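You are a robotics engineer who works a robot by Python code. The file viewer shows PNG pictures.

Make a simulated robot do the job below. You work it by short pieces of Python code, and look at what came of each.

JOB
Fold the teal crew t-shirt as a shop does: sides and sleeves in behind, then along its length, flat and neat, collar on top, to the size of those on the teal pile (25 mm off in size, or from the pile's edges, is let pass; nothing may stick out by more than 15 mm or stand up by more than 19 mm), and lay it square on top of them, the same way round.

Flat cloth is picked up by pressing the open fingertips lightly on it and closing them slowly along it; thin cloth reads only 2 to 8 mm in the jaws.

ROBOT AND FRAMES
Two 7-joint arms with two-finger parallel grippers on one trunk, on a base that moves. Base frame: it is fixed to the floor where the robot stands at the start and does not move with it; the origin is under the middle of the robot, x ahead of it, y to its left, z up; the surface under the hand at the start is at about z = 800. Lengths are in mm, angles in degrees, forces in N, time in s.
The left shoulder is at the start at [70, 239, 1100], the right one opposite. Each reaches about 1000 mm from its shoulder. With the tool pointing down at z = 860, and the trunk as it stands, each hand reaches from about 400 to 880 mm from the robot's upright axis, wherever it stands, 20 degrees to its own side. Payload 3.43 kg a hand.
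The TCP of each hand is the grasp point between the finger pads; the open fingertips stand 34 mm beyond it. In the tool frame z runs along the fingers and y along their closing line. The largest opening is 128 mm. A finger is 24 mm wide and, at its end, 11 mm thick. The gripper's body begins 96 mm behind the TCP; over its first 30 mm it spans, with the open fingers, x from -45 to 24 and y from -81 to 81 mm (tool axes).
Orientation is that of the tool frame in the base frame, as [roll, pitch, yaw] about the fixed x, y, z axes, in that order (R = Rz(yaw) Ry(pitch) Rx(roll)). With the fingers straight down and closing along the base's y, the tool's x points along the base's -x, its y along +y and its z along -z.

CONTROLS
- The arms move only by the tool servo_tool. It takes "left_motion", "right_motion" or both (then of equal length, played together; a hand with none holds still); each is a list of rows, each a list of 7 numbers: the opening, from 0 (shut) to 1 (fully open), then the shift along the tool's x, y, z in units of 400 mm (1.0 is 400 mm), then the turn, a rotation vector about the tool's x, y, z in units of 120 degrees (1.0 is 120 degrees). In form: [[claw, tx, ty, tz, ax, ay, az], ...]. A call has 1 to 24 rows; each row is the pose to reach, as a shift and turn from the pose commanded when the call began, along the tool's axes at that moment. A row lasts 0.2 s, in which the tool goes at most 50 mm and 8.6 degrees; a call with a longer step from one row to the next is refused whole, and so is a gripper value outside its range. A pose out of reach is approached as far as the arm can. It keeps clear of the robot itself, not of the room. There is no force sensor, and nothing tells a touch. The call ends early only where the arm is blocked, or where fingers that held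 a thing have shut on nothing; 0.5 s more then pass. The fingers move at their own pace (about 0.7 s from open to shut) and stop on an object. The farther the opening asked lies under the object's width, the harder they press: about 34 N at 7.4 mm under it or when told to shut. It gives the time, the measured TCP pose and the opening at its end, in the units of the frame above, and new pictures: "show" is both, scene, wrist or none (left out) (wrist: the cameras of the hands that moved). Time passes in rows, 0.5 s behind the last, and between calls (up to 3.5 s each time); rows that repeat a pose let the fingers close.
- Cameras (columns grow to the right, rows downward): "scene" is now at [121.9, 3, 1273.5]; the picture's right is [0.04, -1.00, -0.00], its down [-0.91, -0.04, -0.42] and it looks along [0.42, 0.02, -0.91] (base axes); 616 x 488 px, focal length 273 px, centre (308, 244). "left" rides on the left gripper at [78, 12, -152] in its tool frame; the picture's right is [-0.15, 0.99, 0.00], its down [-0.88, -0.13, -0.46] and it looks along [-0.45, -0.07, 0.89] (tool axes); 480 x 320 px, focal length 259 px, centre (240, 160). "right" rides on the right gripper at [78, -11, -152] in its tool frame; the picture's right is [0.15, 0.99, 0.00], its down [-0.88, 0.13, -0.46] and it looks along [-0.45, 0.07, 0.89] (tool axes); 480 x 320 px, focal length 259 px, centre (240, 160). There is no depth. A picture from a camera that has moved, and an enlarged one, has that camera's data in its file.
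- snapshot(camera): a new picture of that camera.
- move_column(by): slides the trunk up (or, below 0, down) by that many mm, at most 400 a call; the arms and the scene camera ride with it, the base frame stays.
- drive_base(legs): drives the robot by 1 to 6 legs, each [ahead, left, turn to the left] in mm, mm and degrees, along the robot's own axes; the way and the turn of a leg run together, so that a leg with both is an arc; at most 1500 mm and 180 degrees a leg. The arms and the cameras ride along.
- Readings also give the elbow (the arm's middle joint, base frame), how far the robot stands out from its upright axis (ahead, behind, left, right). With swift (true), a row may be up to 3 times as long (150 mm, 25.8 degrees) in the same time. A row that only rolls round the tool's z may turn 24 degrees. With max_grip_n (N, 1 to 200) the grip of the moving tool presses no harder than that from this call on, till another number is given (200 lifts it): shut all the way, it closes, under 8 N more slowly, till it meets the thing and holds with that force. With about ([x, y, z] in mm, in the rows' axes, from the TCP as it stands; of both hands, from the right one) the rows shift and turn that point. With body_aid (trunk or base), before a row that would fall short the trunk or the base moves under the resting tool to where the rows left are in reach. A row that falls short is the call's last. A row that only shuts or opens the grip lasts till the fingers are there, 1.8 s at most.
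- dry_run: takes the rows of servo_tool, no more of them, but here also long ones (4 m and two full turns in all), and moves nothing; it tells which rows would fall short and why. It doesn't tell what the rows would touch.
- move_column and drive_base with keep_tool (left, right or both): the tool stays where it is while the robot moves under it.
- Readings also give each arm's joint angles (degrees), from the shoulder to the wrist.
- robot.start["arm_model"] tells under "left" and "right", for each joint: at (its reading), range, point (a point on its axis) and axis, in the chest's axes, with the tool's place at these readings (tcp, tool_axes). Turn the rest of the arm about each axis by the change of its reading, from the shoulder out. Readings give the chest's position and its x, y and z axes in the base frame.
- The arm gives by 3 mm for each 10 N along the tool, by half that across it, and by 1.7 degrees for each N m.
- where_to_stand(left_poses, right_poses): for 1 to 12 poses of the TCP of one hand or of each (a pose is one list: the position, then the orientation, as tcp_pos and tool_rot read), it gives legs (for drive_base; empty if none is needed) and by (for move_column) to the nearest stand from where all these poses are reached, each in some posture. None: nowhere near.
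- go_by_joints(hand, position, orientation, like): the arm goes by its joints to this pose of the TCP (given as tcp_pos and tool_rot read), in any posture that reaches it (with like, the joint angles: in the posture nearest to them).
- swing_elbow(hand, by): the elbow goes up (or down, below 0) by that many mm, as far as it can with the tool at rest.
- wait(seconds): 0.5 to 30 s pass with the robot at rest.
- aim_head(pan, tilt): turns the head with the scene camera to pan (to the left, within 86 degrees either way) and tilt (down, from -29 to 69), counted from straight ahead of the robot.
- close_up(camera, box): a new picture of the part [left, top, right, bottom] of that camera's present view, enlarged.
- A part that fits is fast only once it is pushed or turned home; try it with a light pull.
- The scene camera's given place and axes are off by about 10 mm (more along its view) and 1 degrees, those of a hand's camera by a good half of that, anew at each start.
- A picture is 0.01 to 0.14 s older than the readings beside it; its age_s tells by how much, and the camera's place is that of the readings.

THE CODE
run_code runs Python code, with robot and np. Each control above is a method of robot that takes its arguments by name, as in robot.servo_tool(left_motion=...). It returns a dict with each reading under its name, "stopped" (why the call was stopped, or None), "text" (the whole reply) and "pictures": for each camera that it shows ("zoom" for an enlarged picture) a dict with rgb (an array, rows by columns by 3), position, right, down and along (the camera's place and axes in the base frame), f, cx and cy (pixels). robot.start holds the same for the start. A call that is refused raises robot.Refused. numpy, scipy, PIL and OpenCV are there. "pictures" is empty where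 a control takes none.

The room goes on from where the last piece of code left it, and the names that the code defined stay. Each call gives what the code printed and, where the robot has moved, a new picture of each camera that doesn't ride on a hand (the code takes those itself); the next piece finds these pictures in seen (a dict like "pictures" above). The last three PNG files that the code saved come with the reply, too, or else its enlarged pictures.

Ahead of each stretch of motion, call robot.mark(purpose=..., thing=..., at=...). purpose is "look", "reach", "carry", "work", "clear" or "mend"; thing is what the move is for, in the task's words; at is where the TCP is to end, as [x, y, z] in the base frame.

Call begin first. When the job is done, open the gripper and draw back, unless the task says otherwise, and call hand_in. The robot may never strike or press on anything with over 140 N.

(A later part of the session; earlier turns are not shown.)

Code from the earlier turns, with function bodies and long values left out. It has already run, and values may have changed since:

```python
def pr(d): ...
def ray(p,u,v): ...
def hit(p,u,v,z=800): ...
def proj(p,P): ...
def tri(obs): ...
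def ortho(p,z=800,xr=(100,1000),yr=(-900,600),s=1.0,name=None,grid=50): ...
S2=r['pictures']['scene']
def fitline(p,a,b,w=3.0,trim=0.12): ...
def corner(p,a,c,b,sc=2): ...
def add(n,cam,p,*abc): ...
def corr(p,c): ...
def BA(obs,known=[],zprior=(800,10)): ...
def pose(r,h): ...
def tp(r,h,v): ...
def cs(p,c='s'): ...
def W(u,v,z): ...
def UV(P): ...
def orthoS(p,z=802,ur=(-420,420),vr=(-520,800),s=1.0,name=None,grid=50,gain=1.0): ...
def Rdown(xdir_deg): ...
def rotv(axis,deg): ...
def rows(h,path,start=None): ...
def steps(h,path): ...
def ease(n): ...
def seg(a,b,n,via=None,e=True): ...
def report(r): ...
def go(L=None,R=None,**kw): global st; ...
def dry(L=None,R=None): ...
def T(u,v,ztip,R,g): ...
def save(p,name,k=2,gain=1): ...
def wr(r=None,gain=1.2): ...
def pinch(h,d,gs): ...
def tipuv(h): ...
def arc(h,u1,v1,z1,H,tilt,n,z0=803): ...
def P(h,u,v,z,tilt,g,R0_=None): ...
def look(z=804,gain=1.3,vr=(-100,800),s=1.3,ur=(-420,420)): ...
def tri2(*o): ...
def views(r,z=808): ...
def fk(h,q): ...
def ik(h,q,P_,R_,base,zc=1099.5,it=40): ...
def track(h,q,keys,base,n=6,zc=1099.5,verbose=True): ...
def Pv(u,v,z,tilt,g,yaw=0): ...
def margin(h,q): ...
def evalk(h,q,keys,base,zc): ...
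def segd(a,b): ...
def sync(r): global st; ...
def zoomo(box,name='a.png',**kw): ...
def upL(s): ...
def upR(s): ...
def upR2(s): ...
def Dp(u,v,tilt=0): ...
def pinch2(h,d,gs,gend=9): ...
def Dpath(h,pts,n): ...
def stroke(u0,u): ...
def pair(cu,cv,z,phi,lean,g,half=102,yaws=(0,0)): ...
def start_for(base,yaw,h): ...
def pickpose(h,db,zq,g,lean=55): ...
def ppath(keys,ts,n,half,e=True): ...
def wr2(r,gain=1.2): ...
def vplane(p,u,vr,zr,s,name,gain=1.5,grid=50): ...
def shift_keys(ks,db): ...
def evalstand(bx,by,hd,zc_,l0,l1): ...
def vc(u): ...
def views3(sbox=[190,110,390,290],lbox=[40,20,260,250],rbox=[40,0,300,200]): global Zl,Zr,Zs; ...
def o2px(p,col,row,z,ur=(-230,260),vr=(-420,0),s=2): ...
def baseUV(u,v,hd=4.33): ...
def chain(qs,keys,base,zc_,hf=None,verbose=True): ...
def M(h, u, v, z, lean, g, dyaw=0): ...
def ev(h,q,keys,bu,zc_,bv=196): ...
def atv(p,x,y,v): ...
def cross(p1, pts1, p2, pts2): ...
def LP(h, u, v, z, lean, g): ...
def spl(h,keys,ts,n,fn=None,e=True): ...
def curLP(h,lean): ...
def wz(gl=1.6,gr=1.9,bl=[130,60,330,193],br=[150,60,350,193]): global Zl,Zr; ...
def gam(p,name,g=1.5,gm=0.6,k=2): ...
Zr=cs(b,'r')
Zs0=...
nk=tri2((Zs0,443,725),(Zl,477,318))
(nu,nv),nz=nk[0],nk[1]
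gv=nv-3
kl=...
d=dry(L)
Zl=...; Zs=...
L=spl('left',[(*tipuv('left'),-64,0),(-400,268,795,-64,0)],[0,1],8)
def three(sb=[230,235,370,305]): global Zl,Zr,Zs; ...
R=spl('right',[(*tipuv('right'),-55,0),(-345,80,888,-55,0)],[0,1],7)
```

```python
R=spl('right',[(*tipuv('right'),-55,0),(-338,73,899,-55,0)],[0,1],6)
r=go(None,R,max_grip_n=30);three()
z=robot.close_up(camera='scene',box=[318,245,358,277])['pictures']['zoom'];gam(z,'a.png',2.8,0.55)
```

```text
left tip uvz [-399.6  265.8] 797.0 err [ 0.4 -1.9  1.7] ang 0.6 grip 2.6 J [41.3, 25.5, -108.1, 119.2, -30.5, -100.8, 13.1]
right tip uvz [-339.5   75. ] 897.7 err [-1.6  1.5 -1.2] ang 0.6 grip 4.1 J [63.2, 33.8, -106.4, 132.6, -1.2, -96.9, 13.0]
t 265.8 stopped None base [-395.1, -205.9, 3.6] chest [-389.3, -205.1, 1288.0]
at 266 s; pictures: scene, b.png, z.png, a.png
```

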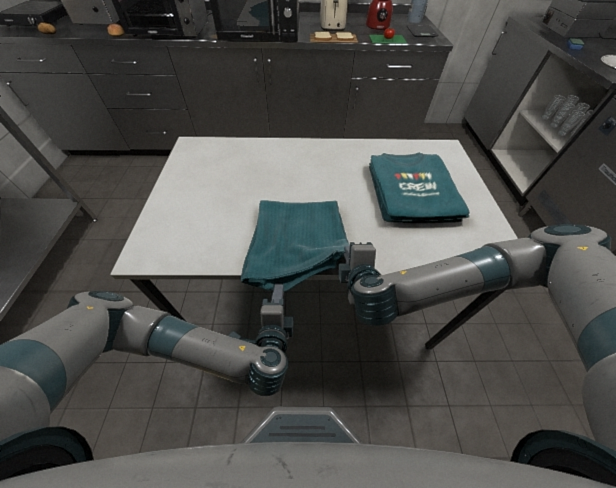

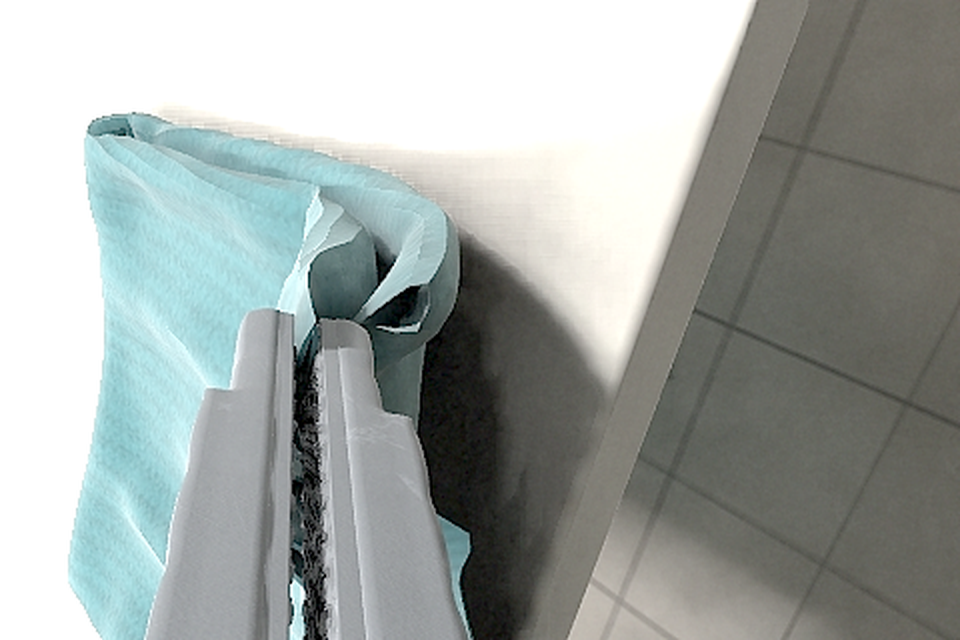

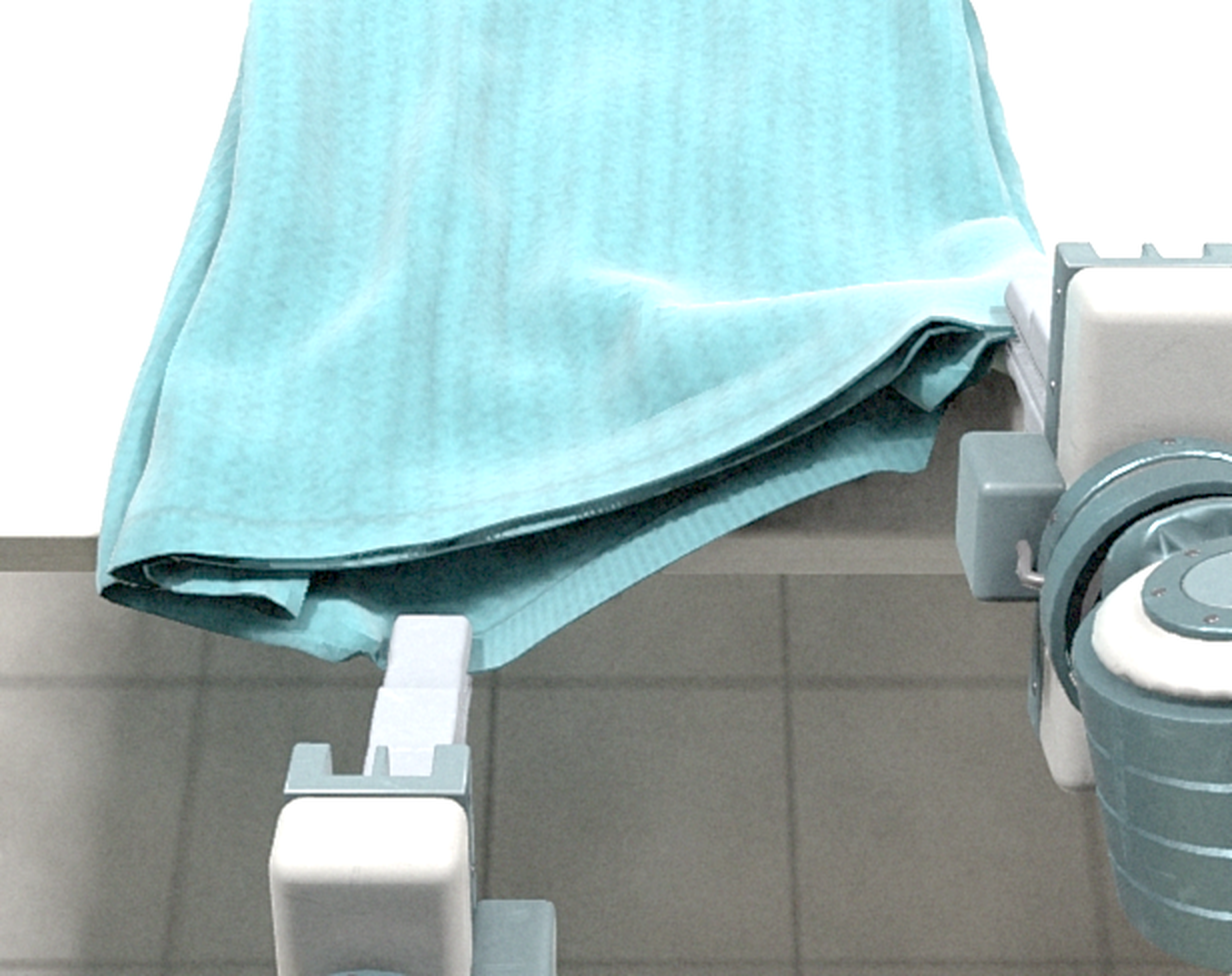

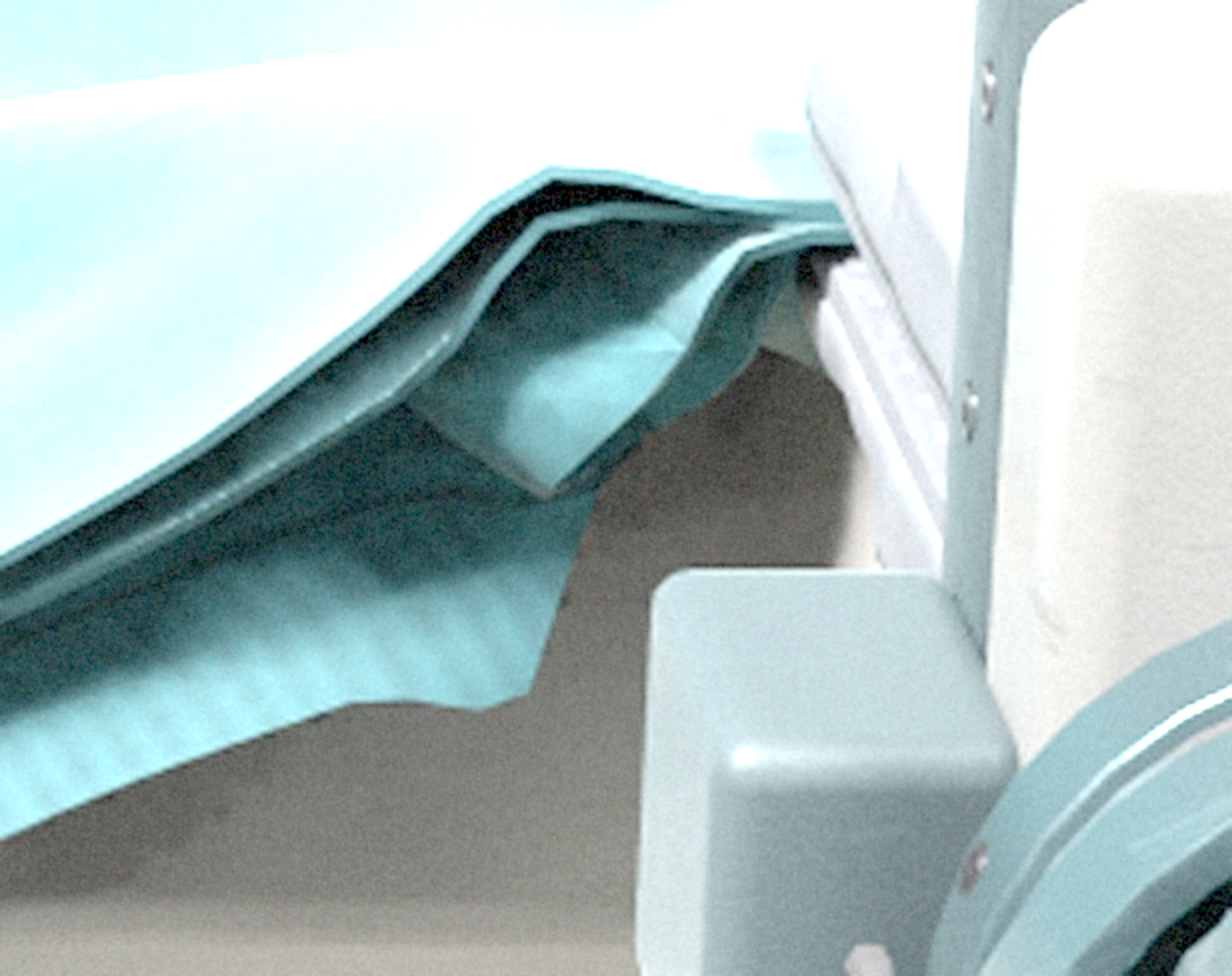

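```python
R=spl('right',[(*tipuv('right'),-55,0),(-330,67,909,-55,0)],[0,1],7)
r=go(None,R,max_grip_n=34);three()
z=robot.close_up(camera='scene',box=[320,242,360,274])['pictures']['zoom'];gam(z,'a.png',2.8,0.55)
```

```text
left tip uvz [-400.6  267.7] 795.6 err [-0.6 -0.3  0.5] ang 0.3 grip 2.6 J [41.2, 25.5, -108.1, 119.2, -30.2, -101.1, 12.9]
right tip uvz [-330.5   66. ] 909.1 err [-0.5 -1.   0.1] ang 0.1 grip 4.1 J [64.4, 35.0, -105.4, 133.0, 0.0, -96.4, 12.2]
t 267.6 stopped None base [-395.1, -205.9, 3.6] chest [-389.3, -205.2, 1288.0]
at 268 s; pictures: scene, b.png, z.png, a.png
```

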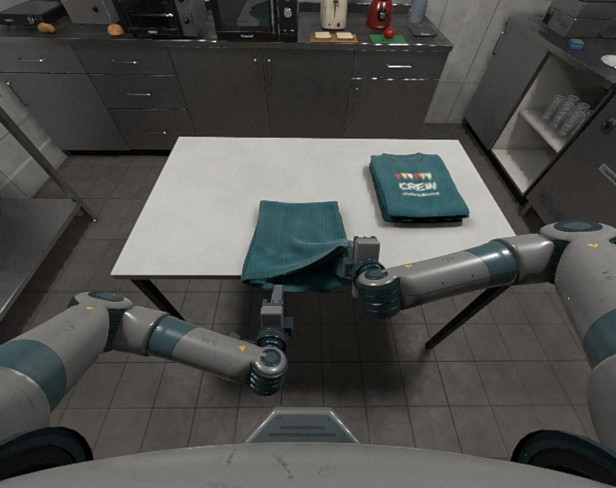

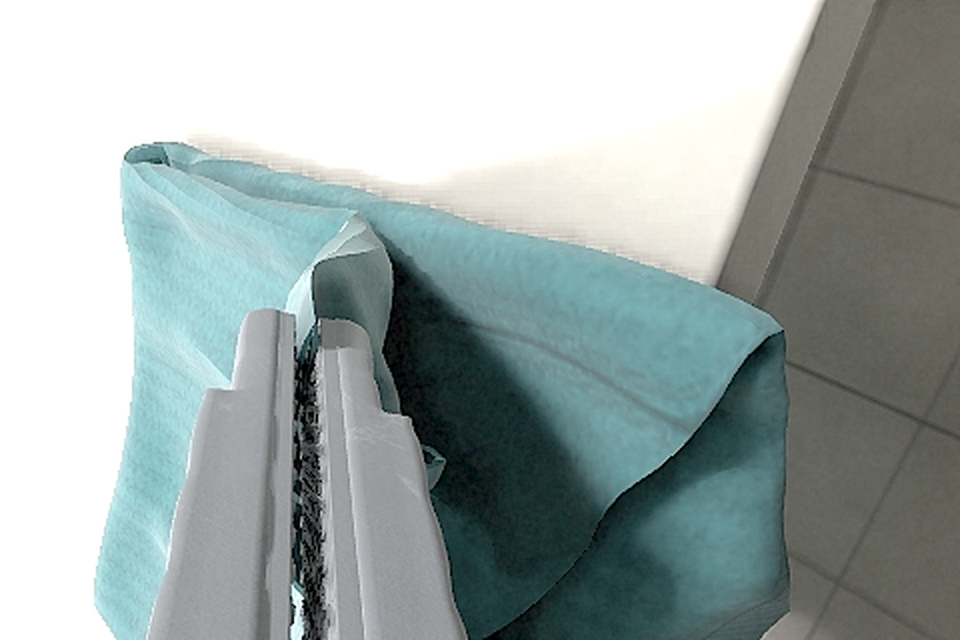

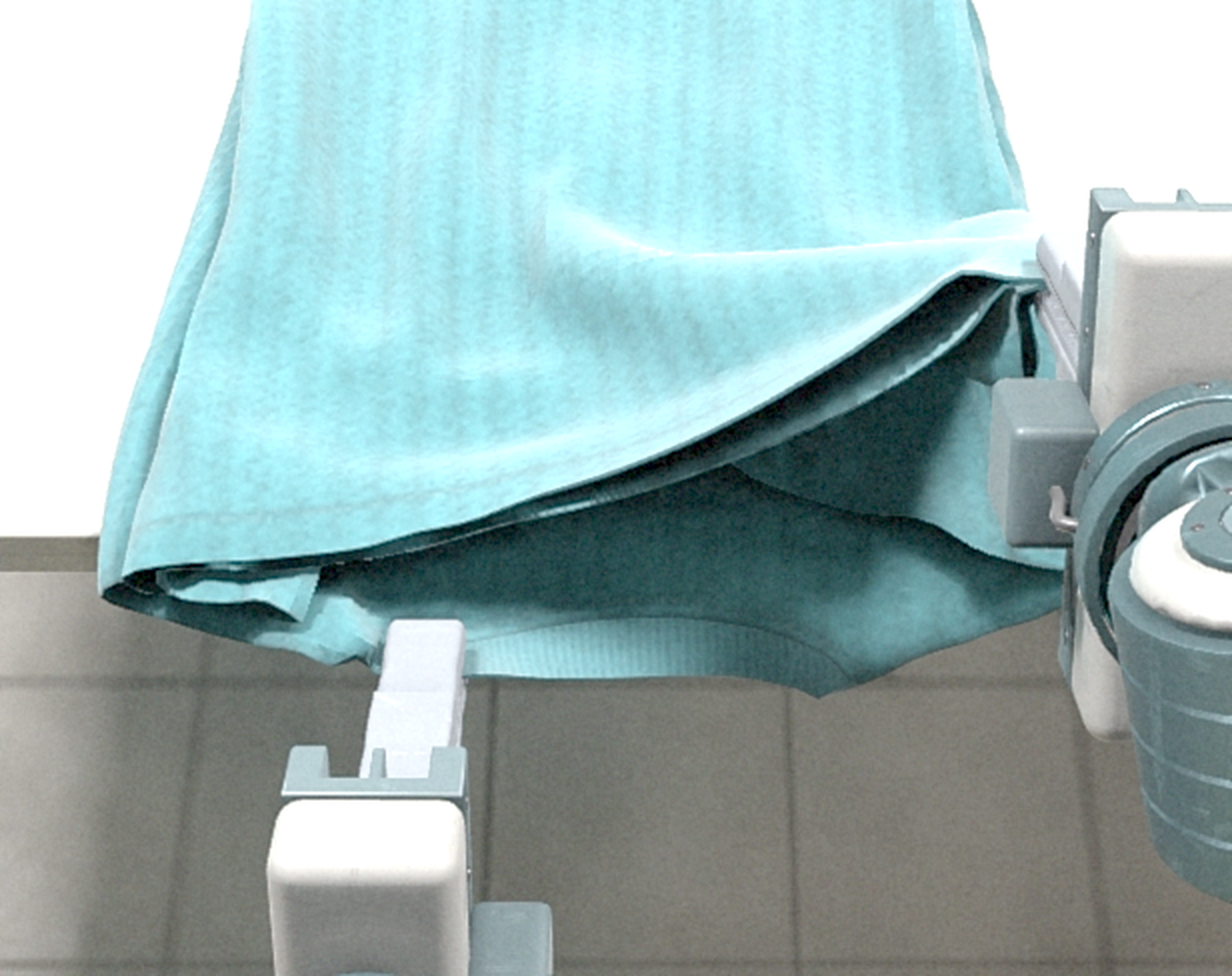

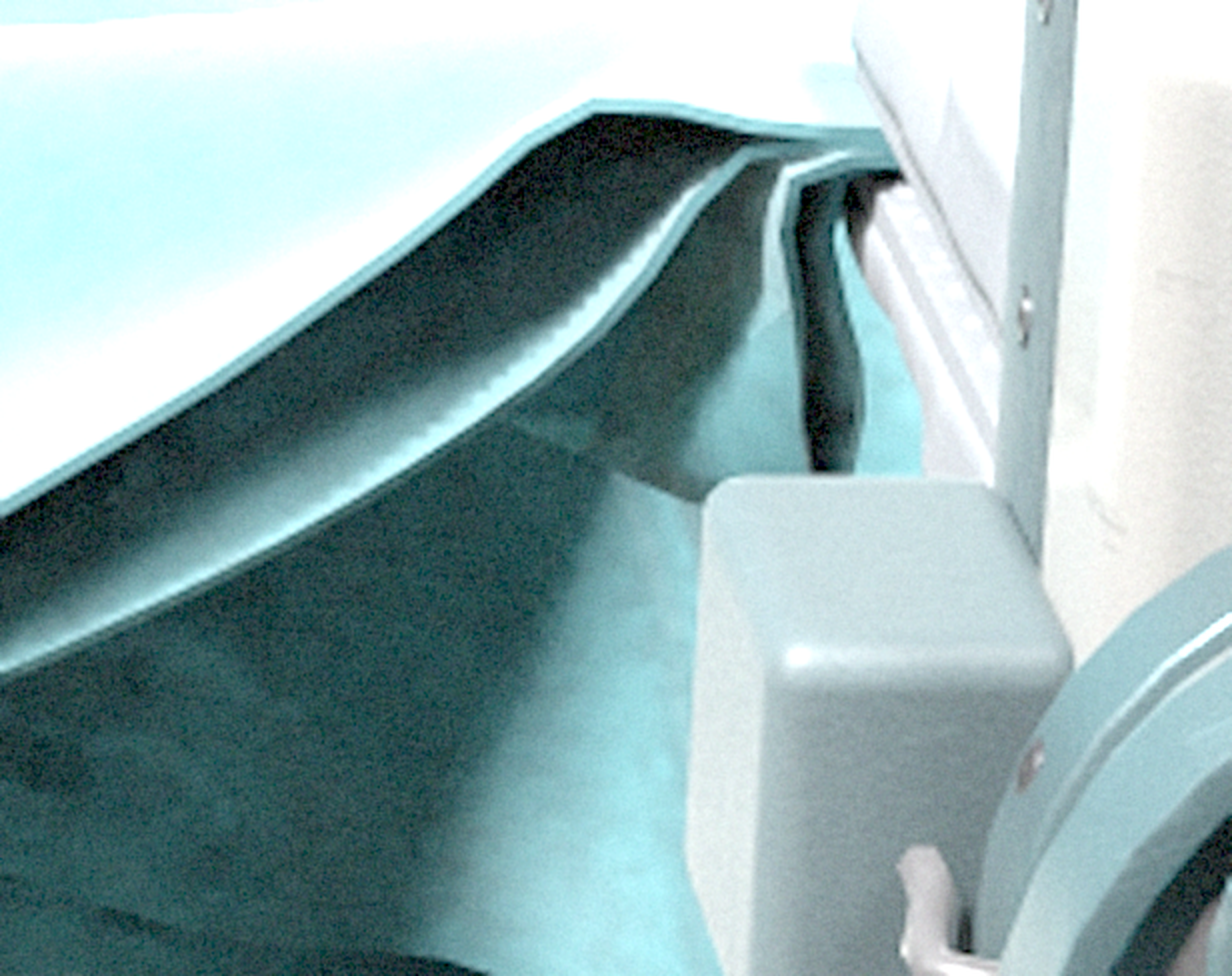

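```python
L=[LP('left',*k) for k in [(-401,268,793,-64,14),(-404,268,789,-64,28),(-415,269,787,-64,38),(-430,275,789,-64,42),(-440,289,797,-63,42),(-440,305,807,-62,42),(-432,316,814,-62,42),(-424,320,817,-62,42)]]
print(steps('left',L));d=dry(L)
if 'every row' in d['text']:
    robot.mark(purpose='mend',thing='left hem corner of the teal t-shirt',at=L[-1][0].tolist())
    r=go(L)
    a=robot.close_up(camera='left',box=[120,30,350,190])['pictures']['zoom'];gam(a,'a.png',1.8);Zl=cs(a,'l')
    Zs0=Zs;z=robot.close_up(camera='scene',box=[230,245,320,305])['pictures']['zoom'];gam(z,'z.png',2.0);Zs=cs(z)
```

```text
(np.float64(19.1), np.float64(1.0))
every row is in reach
left tip uvz [-415.1  319.7] 836.1 err [-0.9 -0.3  0.6] ang 0.3 grip 41.4 J [40.6, 34.3, -104.5, 131.0, -29.6, -101.4, 7.6]
right tip uvz [-330.5   66.3] 909.2 err [-0.5 -0.7  0.2] ang 0.1 grip 4.1 J [64.5, 35.0, -105.4, 133.0, 0.1, -96.4, 12.2]
t 270.3 stopped None base [-395.1, -205.9, 3.6] chest [-389.4, -204.7, 1287.2]
at 270 s; pictures: scene, a.png, z.png
```

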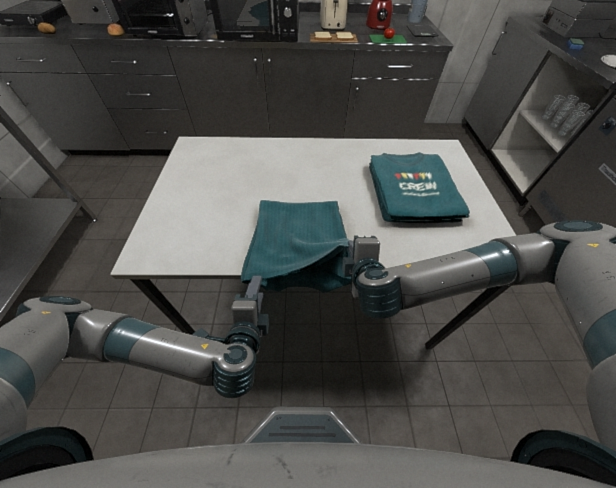

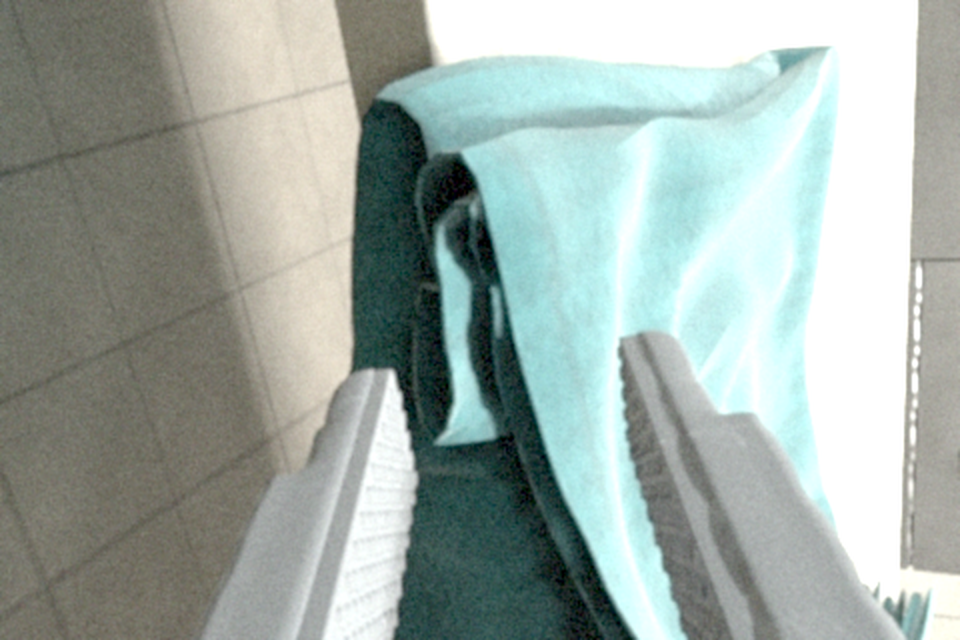

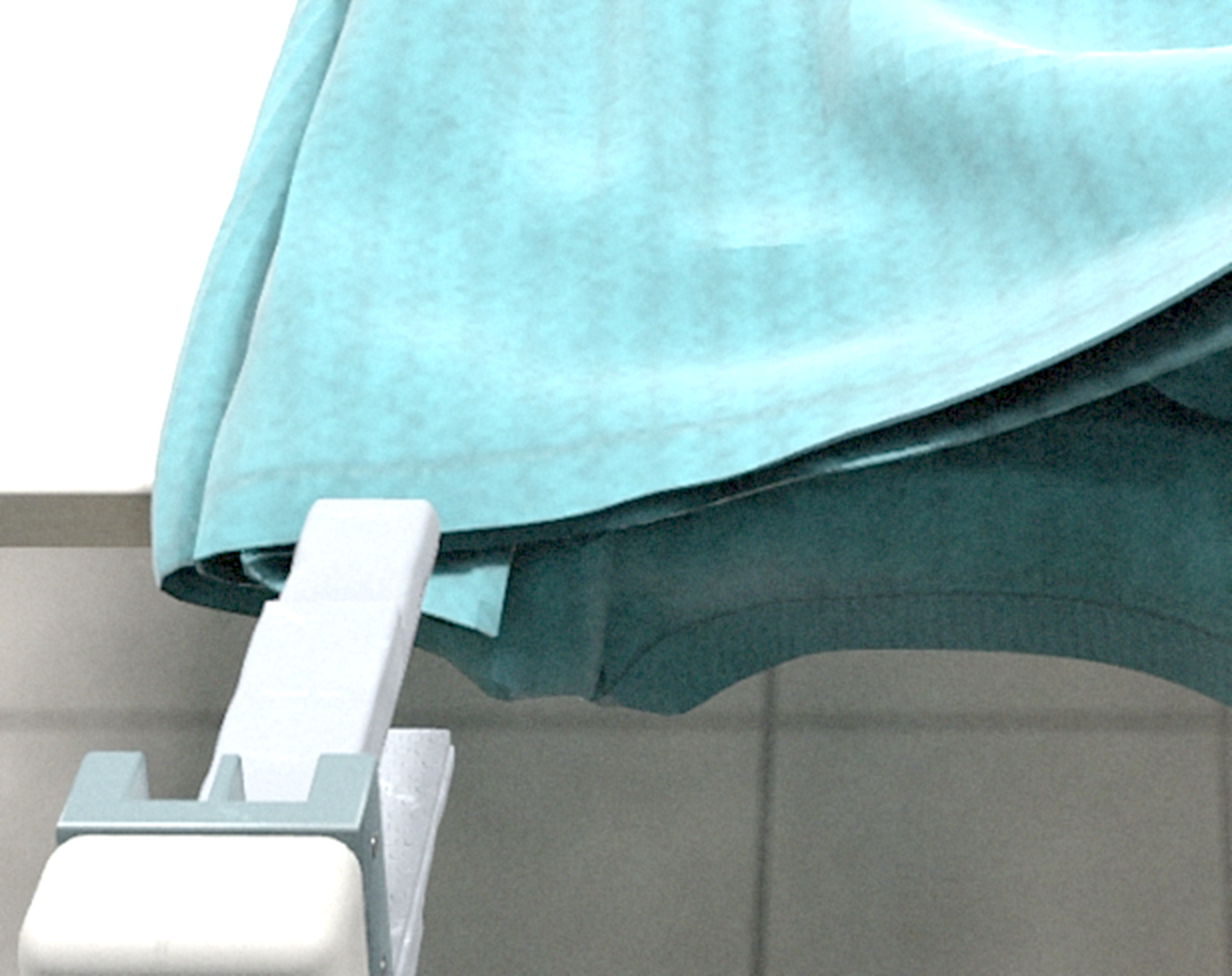

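```python
print('flap corner',tri2((Zs,496,635),(Zl,436,443)),'flap root',tri2((Zs,513,547),(Zl,503,437)))
print('hem L corner',tri2((Zs,196,559),(Zl,460,153)))
print('shoulder corner',tri2((Zs,161,585),(Zl,378,98)))
print('panel edge');cross(Zl,[(490,235),(508,310),(530,400)],Zs,[(196,559),(295,543),(440,532),(600,510),(720,478)])
print('collar edge');cross(Zl,[(356,180),(352,260),(352,340)],Zs,[(161,590),(200,607),(255,618),(415,648),(450,662),(490,695)])
print('outer layer');cross(Zl,[(417,200),(425,250)],Zs,[(196,562),(215,580),(260,592),(420,625),(496,637)])
for v in (305,315,325,335): print(v,atv(Zl,414,360,v),atv(Zl,445,340,v))
```

```text
flap corner (array([-396.3,  302. ]), np.float64(804.2), [array([0.2, 0.3]), array([ 0.2, -0.3])]) flap root (array([-381.7,  298.2]), np.float64(813.7), [array([1.5, 1.7]), array([ 1.1, -1.7])])
hem L corner (array([-385.8,  362.7]), np.float64(816.7), [array([0.9, 0.6]), array([ 0.5, -1.1])])
shoulder corner (array([-380. ,  374.2]), np.float64(795.5), [array([1.1, 0.7]), array([ 0.5, -1.3])])
panel edge
    (array([-383.6,  345.1]), np.float64(819.1)) 0.3
    (array([-382.1,  328.3]), np.float64(819.8)) 0.4
    (array([-380.4,  306.6]), np.float64(821.0)) 0.0
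collar edge
    (array([-382.2,  357.9]), np.float64(786.7)) 0.2
    (array([-383.3,  340.6]), np.float64(781.8)) 0.0
    (array([-385.6,  322.1]), np.float64(778.4)) 0.2
outer layer
    (array([-385.5,  353.5]), np.float64(803.9)) 0.2
    (array([-388.7,  343.6]), np.float64(805.6)) 0.7
305 (array([-353.9,  305. ]), np.float64(772.3)) (array([-338.1,  305. ]), np.float64(772.8))
315 (array([-379.2,  315. ]), np.float64(790.4)) (array([-365.2,  315. ]), np.float64(790.9))
325 (array([-404.6,  325. ]), np.float64(808.5)) (array([-392.3,  325. ]), np.float64(809.0))
335 (array([-429.9,  335. ]), np.float64(826.7)) (array([-419.5,  335. ]), np.float64(827.0))
at 270 s; pictures: none, as the robot has not moved
```

```python
kl=[(-413,321,805,-62,42),(-403,322,795,-62,44),(-391,322,792,-62,44),(-387,322,794,-62,44),(-386,322,801,-62,40),(-383,322,809,-62,33),(-376,322,815,-62,26),(-368,322,819,-62,20),(-365,322,821,-62,14),(-365,322,823,-62,0),(-365,322,824,-62,0),(-365,322,824,-62,0),(-365,322,824,-62,0)]
L=[LP('left',*k) for k in kl];print(steps('left',L));d=dry(L)
if 'every row' in d['text']:
    robot.mark(purpose='mend',thing='left hem corner of the teal t-shirt',at=L[-1][0].tolist())
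    r=go(L,max_grip_n=15)
    if 3.2<r['left_grip_width']<6.2:
        L=spl('left',[(*tipuv('left'),-62,0),(-350,324,868,-57,0),(-322,326,912,-50,0)],[0,.5,1],8)
        R=spl('right',[(*tipuv('right'),-55,0),(-326,88,912,-50,0)],[0,1],8)
        robot.mark(purpose='mend',thing='open the hem half of the teal t-shirt',at=M('left',250,326,815,0,0)[0].tolist())
        r=go(L,R,max_grip_n=15)
    three([225,215,375,310])
```

```text
(np.float64(16.3), np.float64(0.0))
every row is in reach
left tip uvz [-365.9  321.6] 824.6 err [-0.9 -0.4  0.6] ang 0.3 grip 5.2 J [43.3, 34.8, -101.6, 124.9, -25.2, -94.2, 8.9]
right tip uvz [-330.5   66.3] 909.2 err [-0.5 -0.7  0.2] ang 0.1 grip 4.1 J [64.4, 35.0, -105.4, 133.0, 0.1, -96.4, 12.2]
t 273.5 stopped None base [-395.1, -205.9, 3.6] chest [-389.3, -204.8, 1287.7]
left tip uvz [-323.1  325.5] 912.7 err [-1.  -0.6  0.7] ang 0.1 grip 5.2 J [56.1, 36.5, -89.9, 132.8, 6.0, -96.8, 0.9]
right tip uvz [-325.7   87.7] 911.7 err [ 0.3 -0.3 -0.3] ang 0.1 grip 4.4 J [66.7, 32.0, -102.5, 131.4, 9.6, -96.3, 11.6]
t 275.7 stopped None base [-395.1, -205.9, 3.6] chest [-388.8, -204.6, 1287.7]
at 276 s; pictures: scene, a.png, b.png, z.png
```

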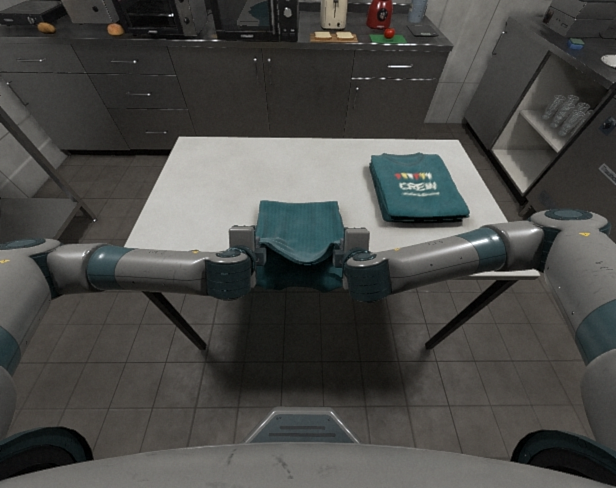

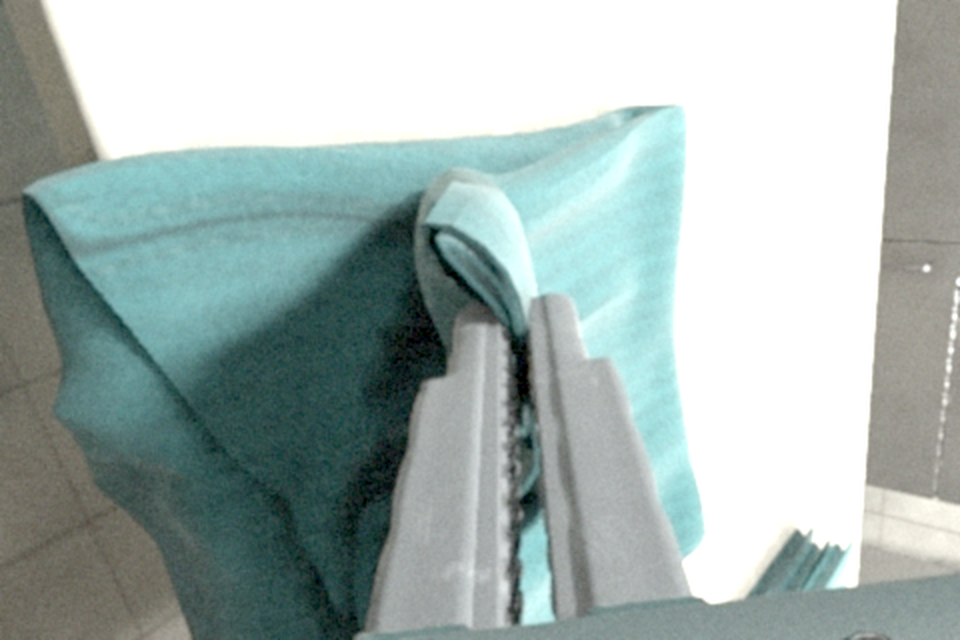

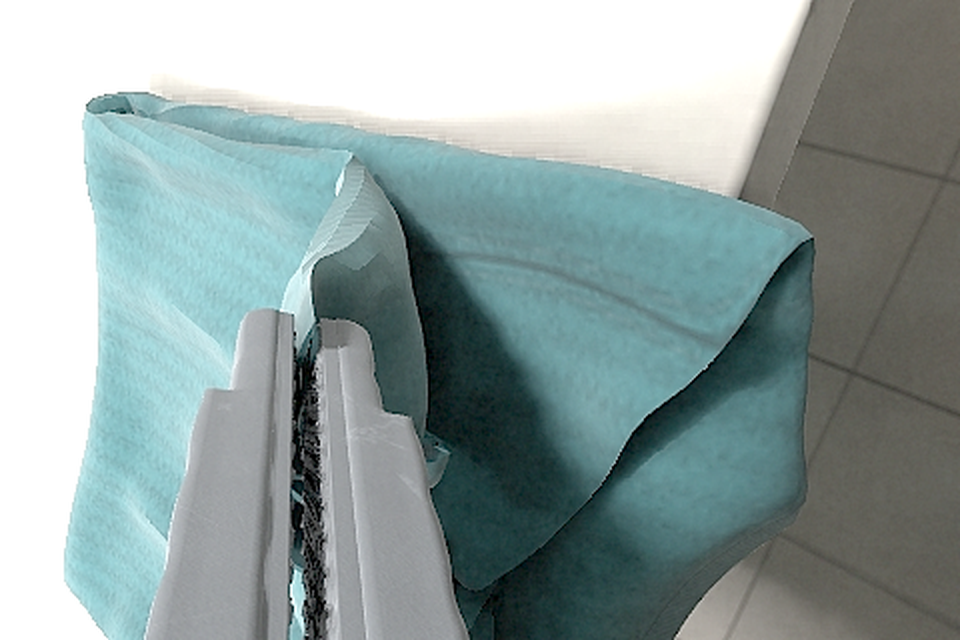

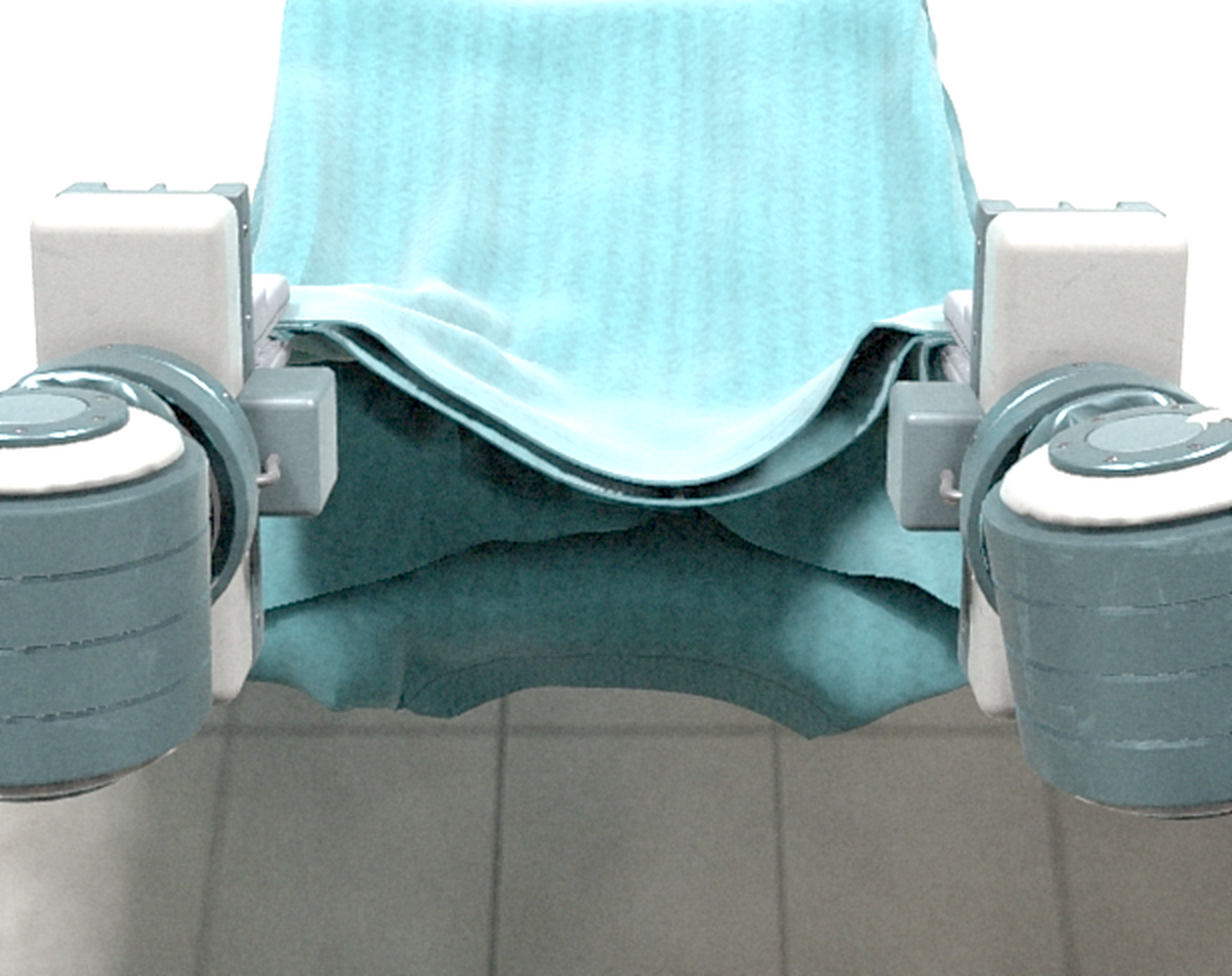

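```python
L=spl('left',[(*tipuv('left'),-50,0),(-215,330,1015,-24,0),(-100,331,1082,-1,0)],[0,.55,1],14)
R=spl('right',[(*tipuv('right'),-50,0),(-215,81,1015,-24,0),(-100,79,1082,-1,0)],[0,.55,1],14)
print(steps('left',L),steps('right',R));d=dry(L,R)
if 'every row' in d['text']:
    robot.mark(purpose='mend',thing='open the hem half of the teal t-shirt',at=M('left',243,331,815,0,0)[0].tolist())
    r=go(L,R)
    z=robot.close_up(camera='scene',box=[215,120,385,305])['pictures']['zoom'];gam(z,'z.png',1.8,0.7);Zs=cs(z)
    for h,v in (('left',331),('right',79)):
        q=np.array(r[h+'_joint angles'])
        for bu in (-850,-780,-700,-620,-525): q,w,m=ev(h,q,[(-100,v,1082,-1,0)],bu,1288,199)
        print(h,q.round(),w,m.min())
        q,w,m=ev(h,q,[(-100,v,1082,-1,0),(60,v,990,4,0),(245,v,815,8,0),(262,v,803,0,0)],-525,1288,199);print(h,q.round(),w,m.min())
```

```text
(np.float64(29.8), np.float64(4.8)) (np.float64(30.1), np.float64(4.8))
every row is in reach
left tip uvz [-101.3  330.3] 1083.0 err [-1.3 -0.8  1. ] ang 0.3 grip 5.2 J [88.6, 11.6, -70.0, 47.0, 74.5, -102.1, -56.3]
right tip uvz [-100.6   78.3] 1082.2 err [-0.5 -0.7  0.2] ang 0.1 grip 4.4 J [92.7, 8.5, -81.5, 42.7, 84.4, -96.9, -56.8]
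t 280.1 stopped None base [-395.1, -205.9, 3.6] chest [-386.2, -204.5, 1287.8]
left [  82.   35.  -68.  134.   96. -107.    9.] 0.0 8.0
left [ 68.   5. -68.  31.  62. -81. -66.] 3.6 8.0
right [  89.   33.  -77.  132.   97. -100.    8.] 0.0 12.0
right [ 73.  -6. -84.  10.  80. -75. -75.] 11.6 8.0
at 280 s; pictures: scene, z.png
```

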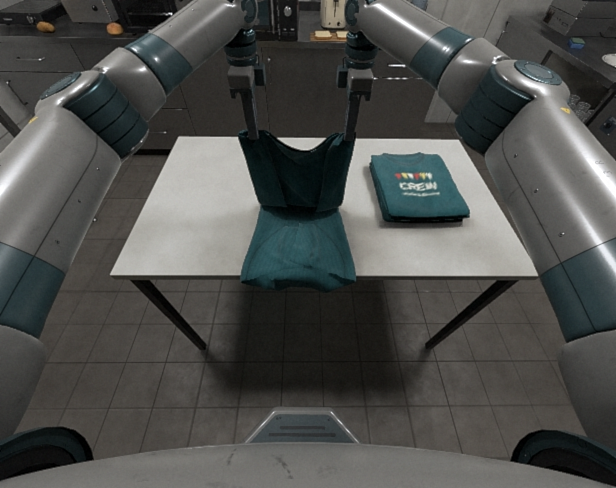

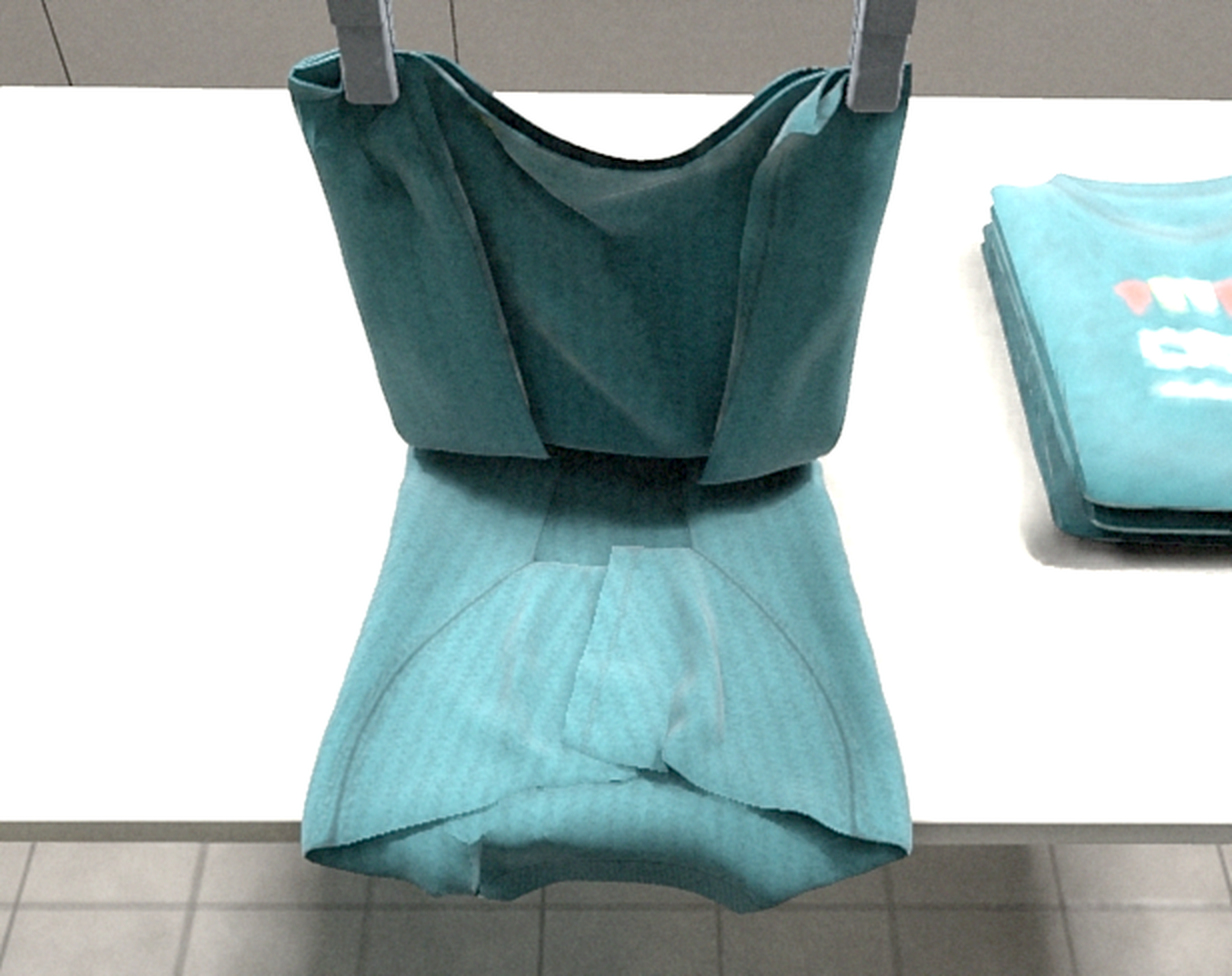

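```python
z=robot.close_up(camera='scene',box=[232,195,368,300])['pictures']['zoom'];gam(z,'z.png',1.8,0.8);ZC=cs(z)
orthoS(ZC,z=808,ur=(-450,-60),vr=(20,420),s=2.6,name='a.png',gain=1.7,grid=20)
orthoS(cs(S2),z=802,ur=(-420,420),vr=(-60,800),s=1.3,name='b.png',gain=1.4);0
```

```text
at 280 s; pictures: z.png, a.png, b.png
```

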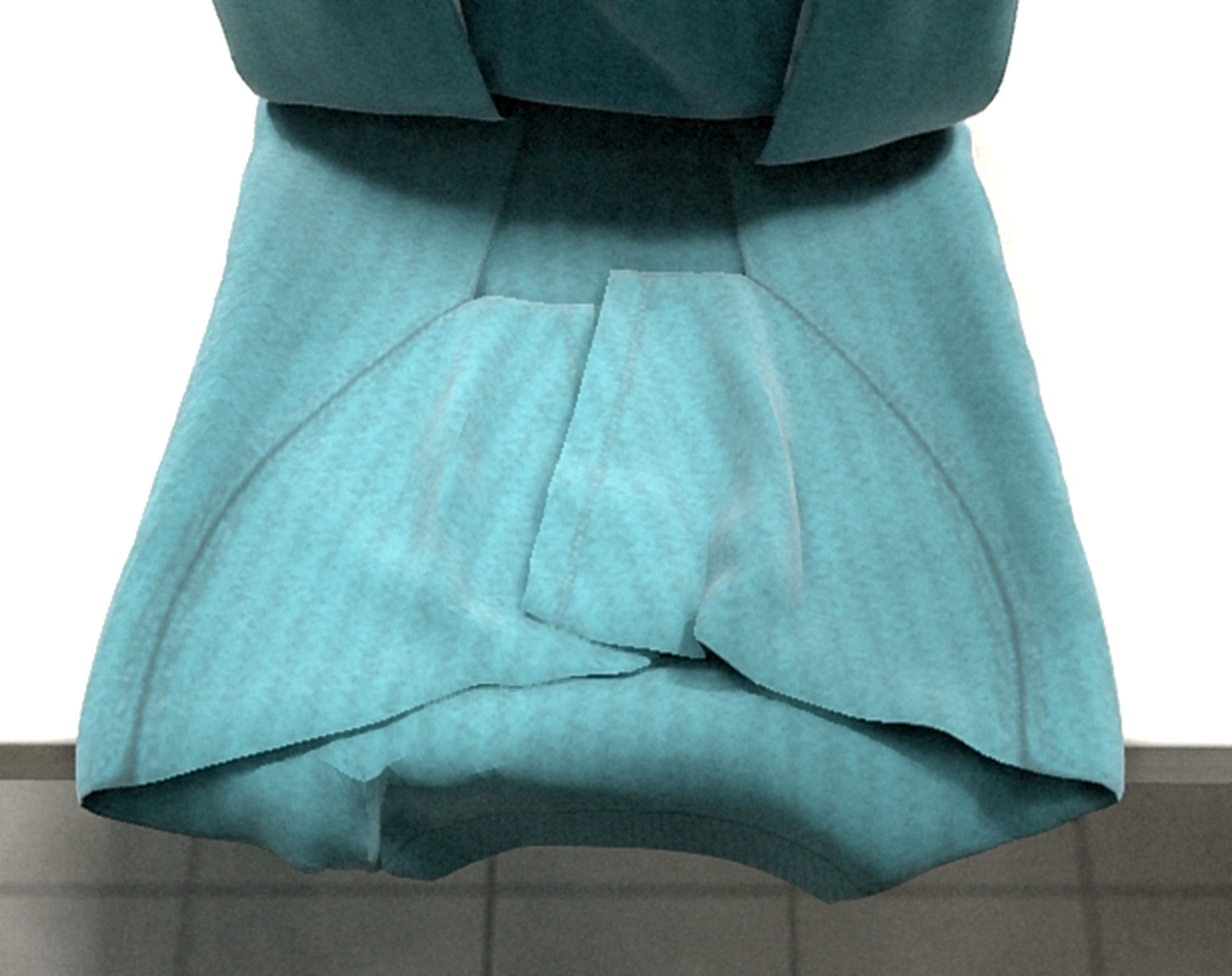

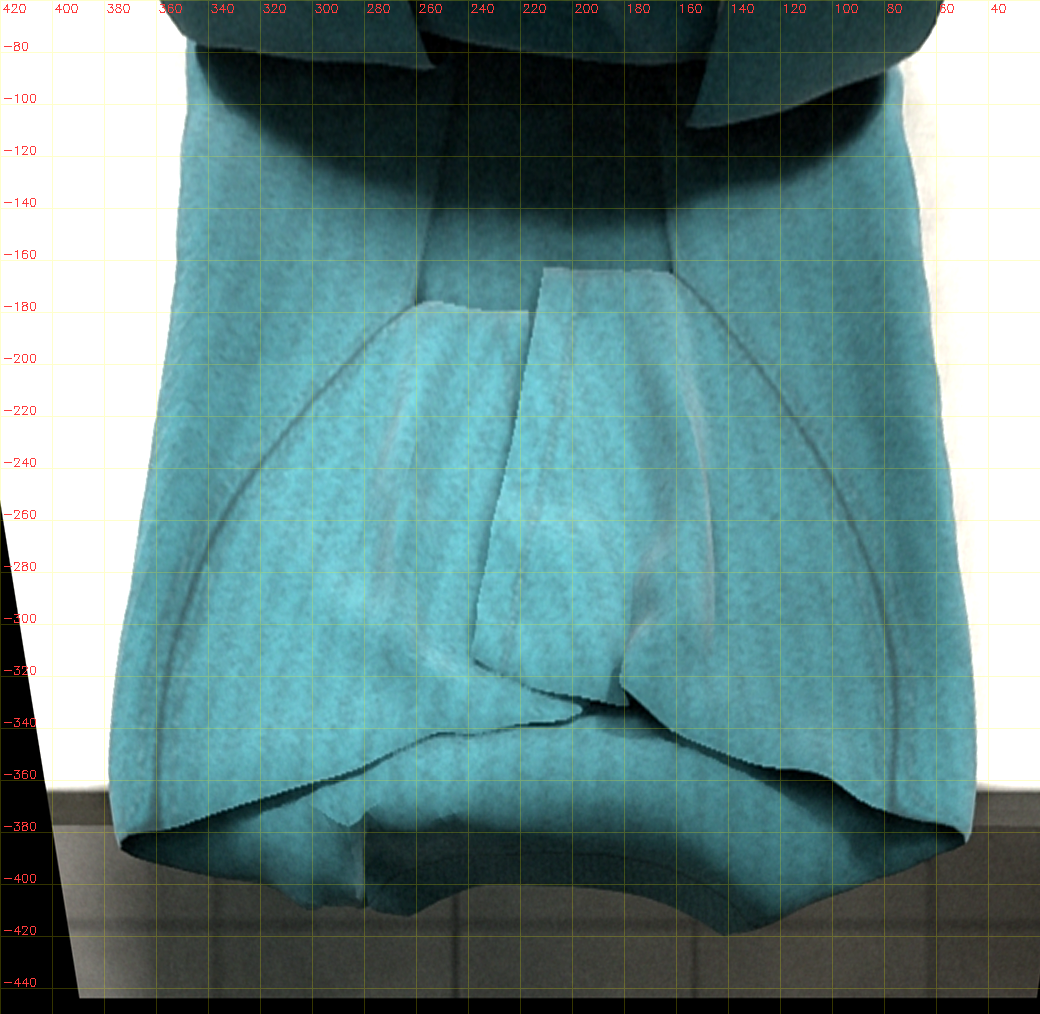

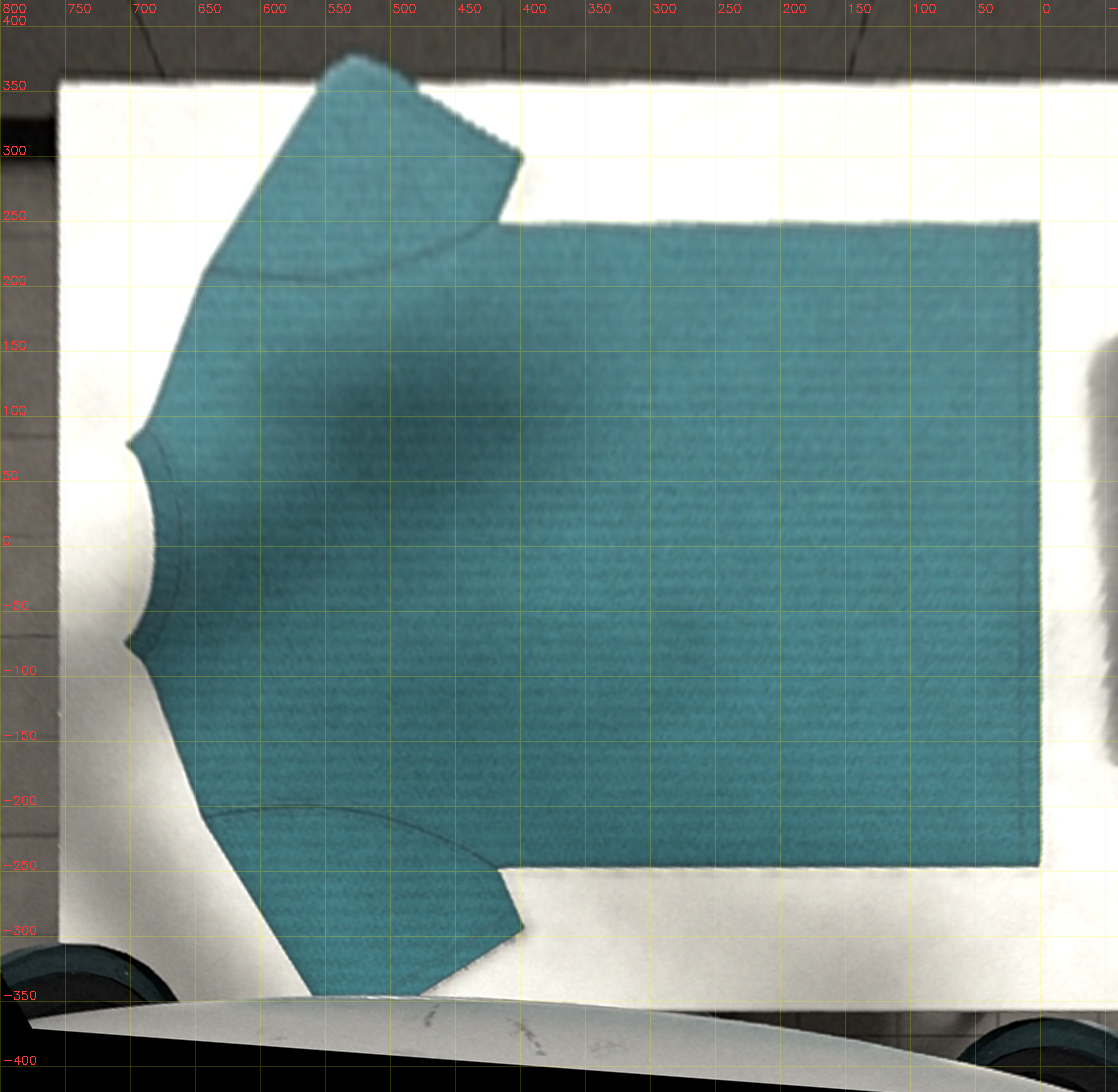

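```python
robot.mark(purpose='mend',thing='open the hem half of the teal t-shirt',at=M('left',243,331,815,0,0)[0].tolist())
r=robot.drive_base(legs=[[372,0,0]],keep_tool='both');sync(r);report(r)
bu,bv=UV(np.array([*r['robot x, y, heading'][:2],0]));print(bu,bv)
for h,v in (('left',335),('right',75)):
    q=np.array(r[h+'_joint angles'])
    for zc_ in (1288,1218):
        q2,w,m=ev(h,q,[(*tipuv(h),-1,0),(60,v,990,4,0),(245,v,815,5,0),(262,v,803,0,0)],bu,zc_,bv);print(h,zc_,q2.round(),w,m.min())
```

```text
left tip uvz [-86.5 330. ] 1083.5 err [0. 0. 0.] ang 0.0 grip 5.2 J [79.3, 34.2, -63.8, 134.2, 96.4, -110.6, 9.4]
right tip uvz [-85.8  77.3] 1082.9 err [0. 0. 0.] ang 0.0 grip 4.4 J [90.1, 32.6, -77.4, 132.0, 97.4, -99.7, 9.1]
t 288.4 stopped None base [-6.8, -181.7, 3.8] chest [-1.9, -180.1, 1287.3]
-516.6194598974164 193.73800215018716
left 1288 [ 62.   6. -47.  37.  43. -88. -67.] 0.3 4.0
left 1218 [ 64.   8. -47.  47.  45. -97. -63.] 0.1 4.0
right 1288 [ 72.   2. -85.  29.  77. -76. -64.] 0.3 14.0
right 1218 [ 76.   7. -83.  41.  77. -83. -58.] 0.1 13.0
at 289 s; pictures: scene
```

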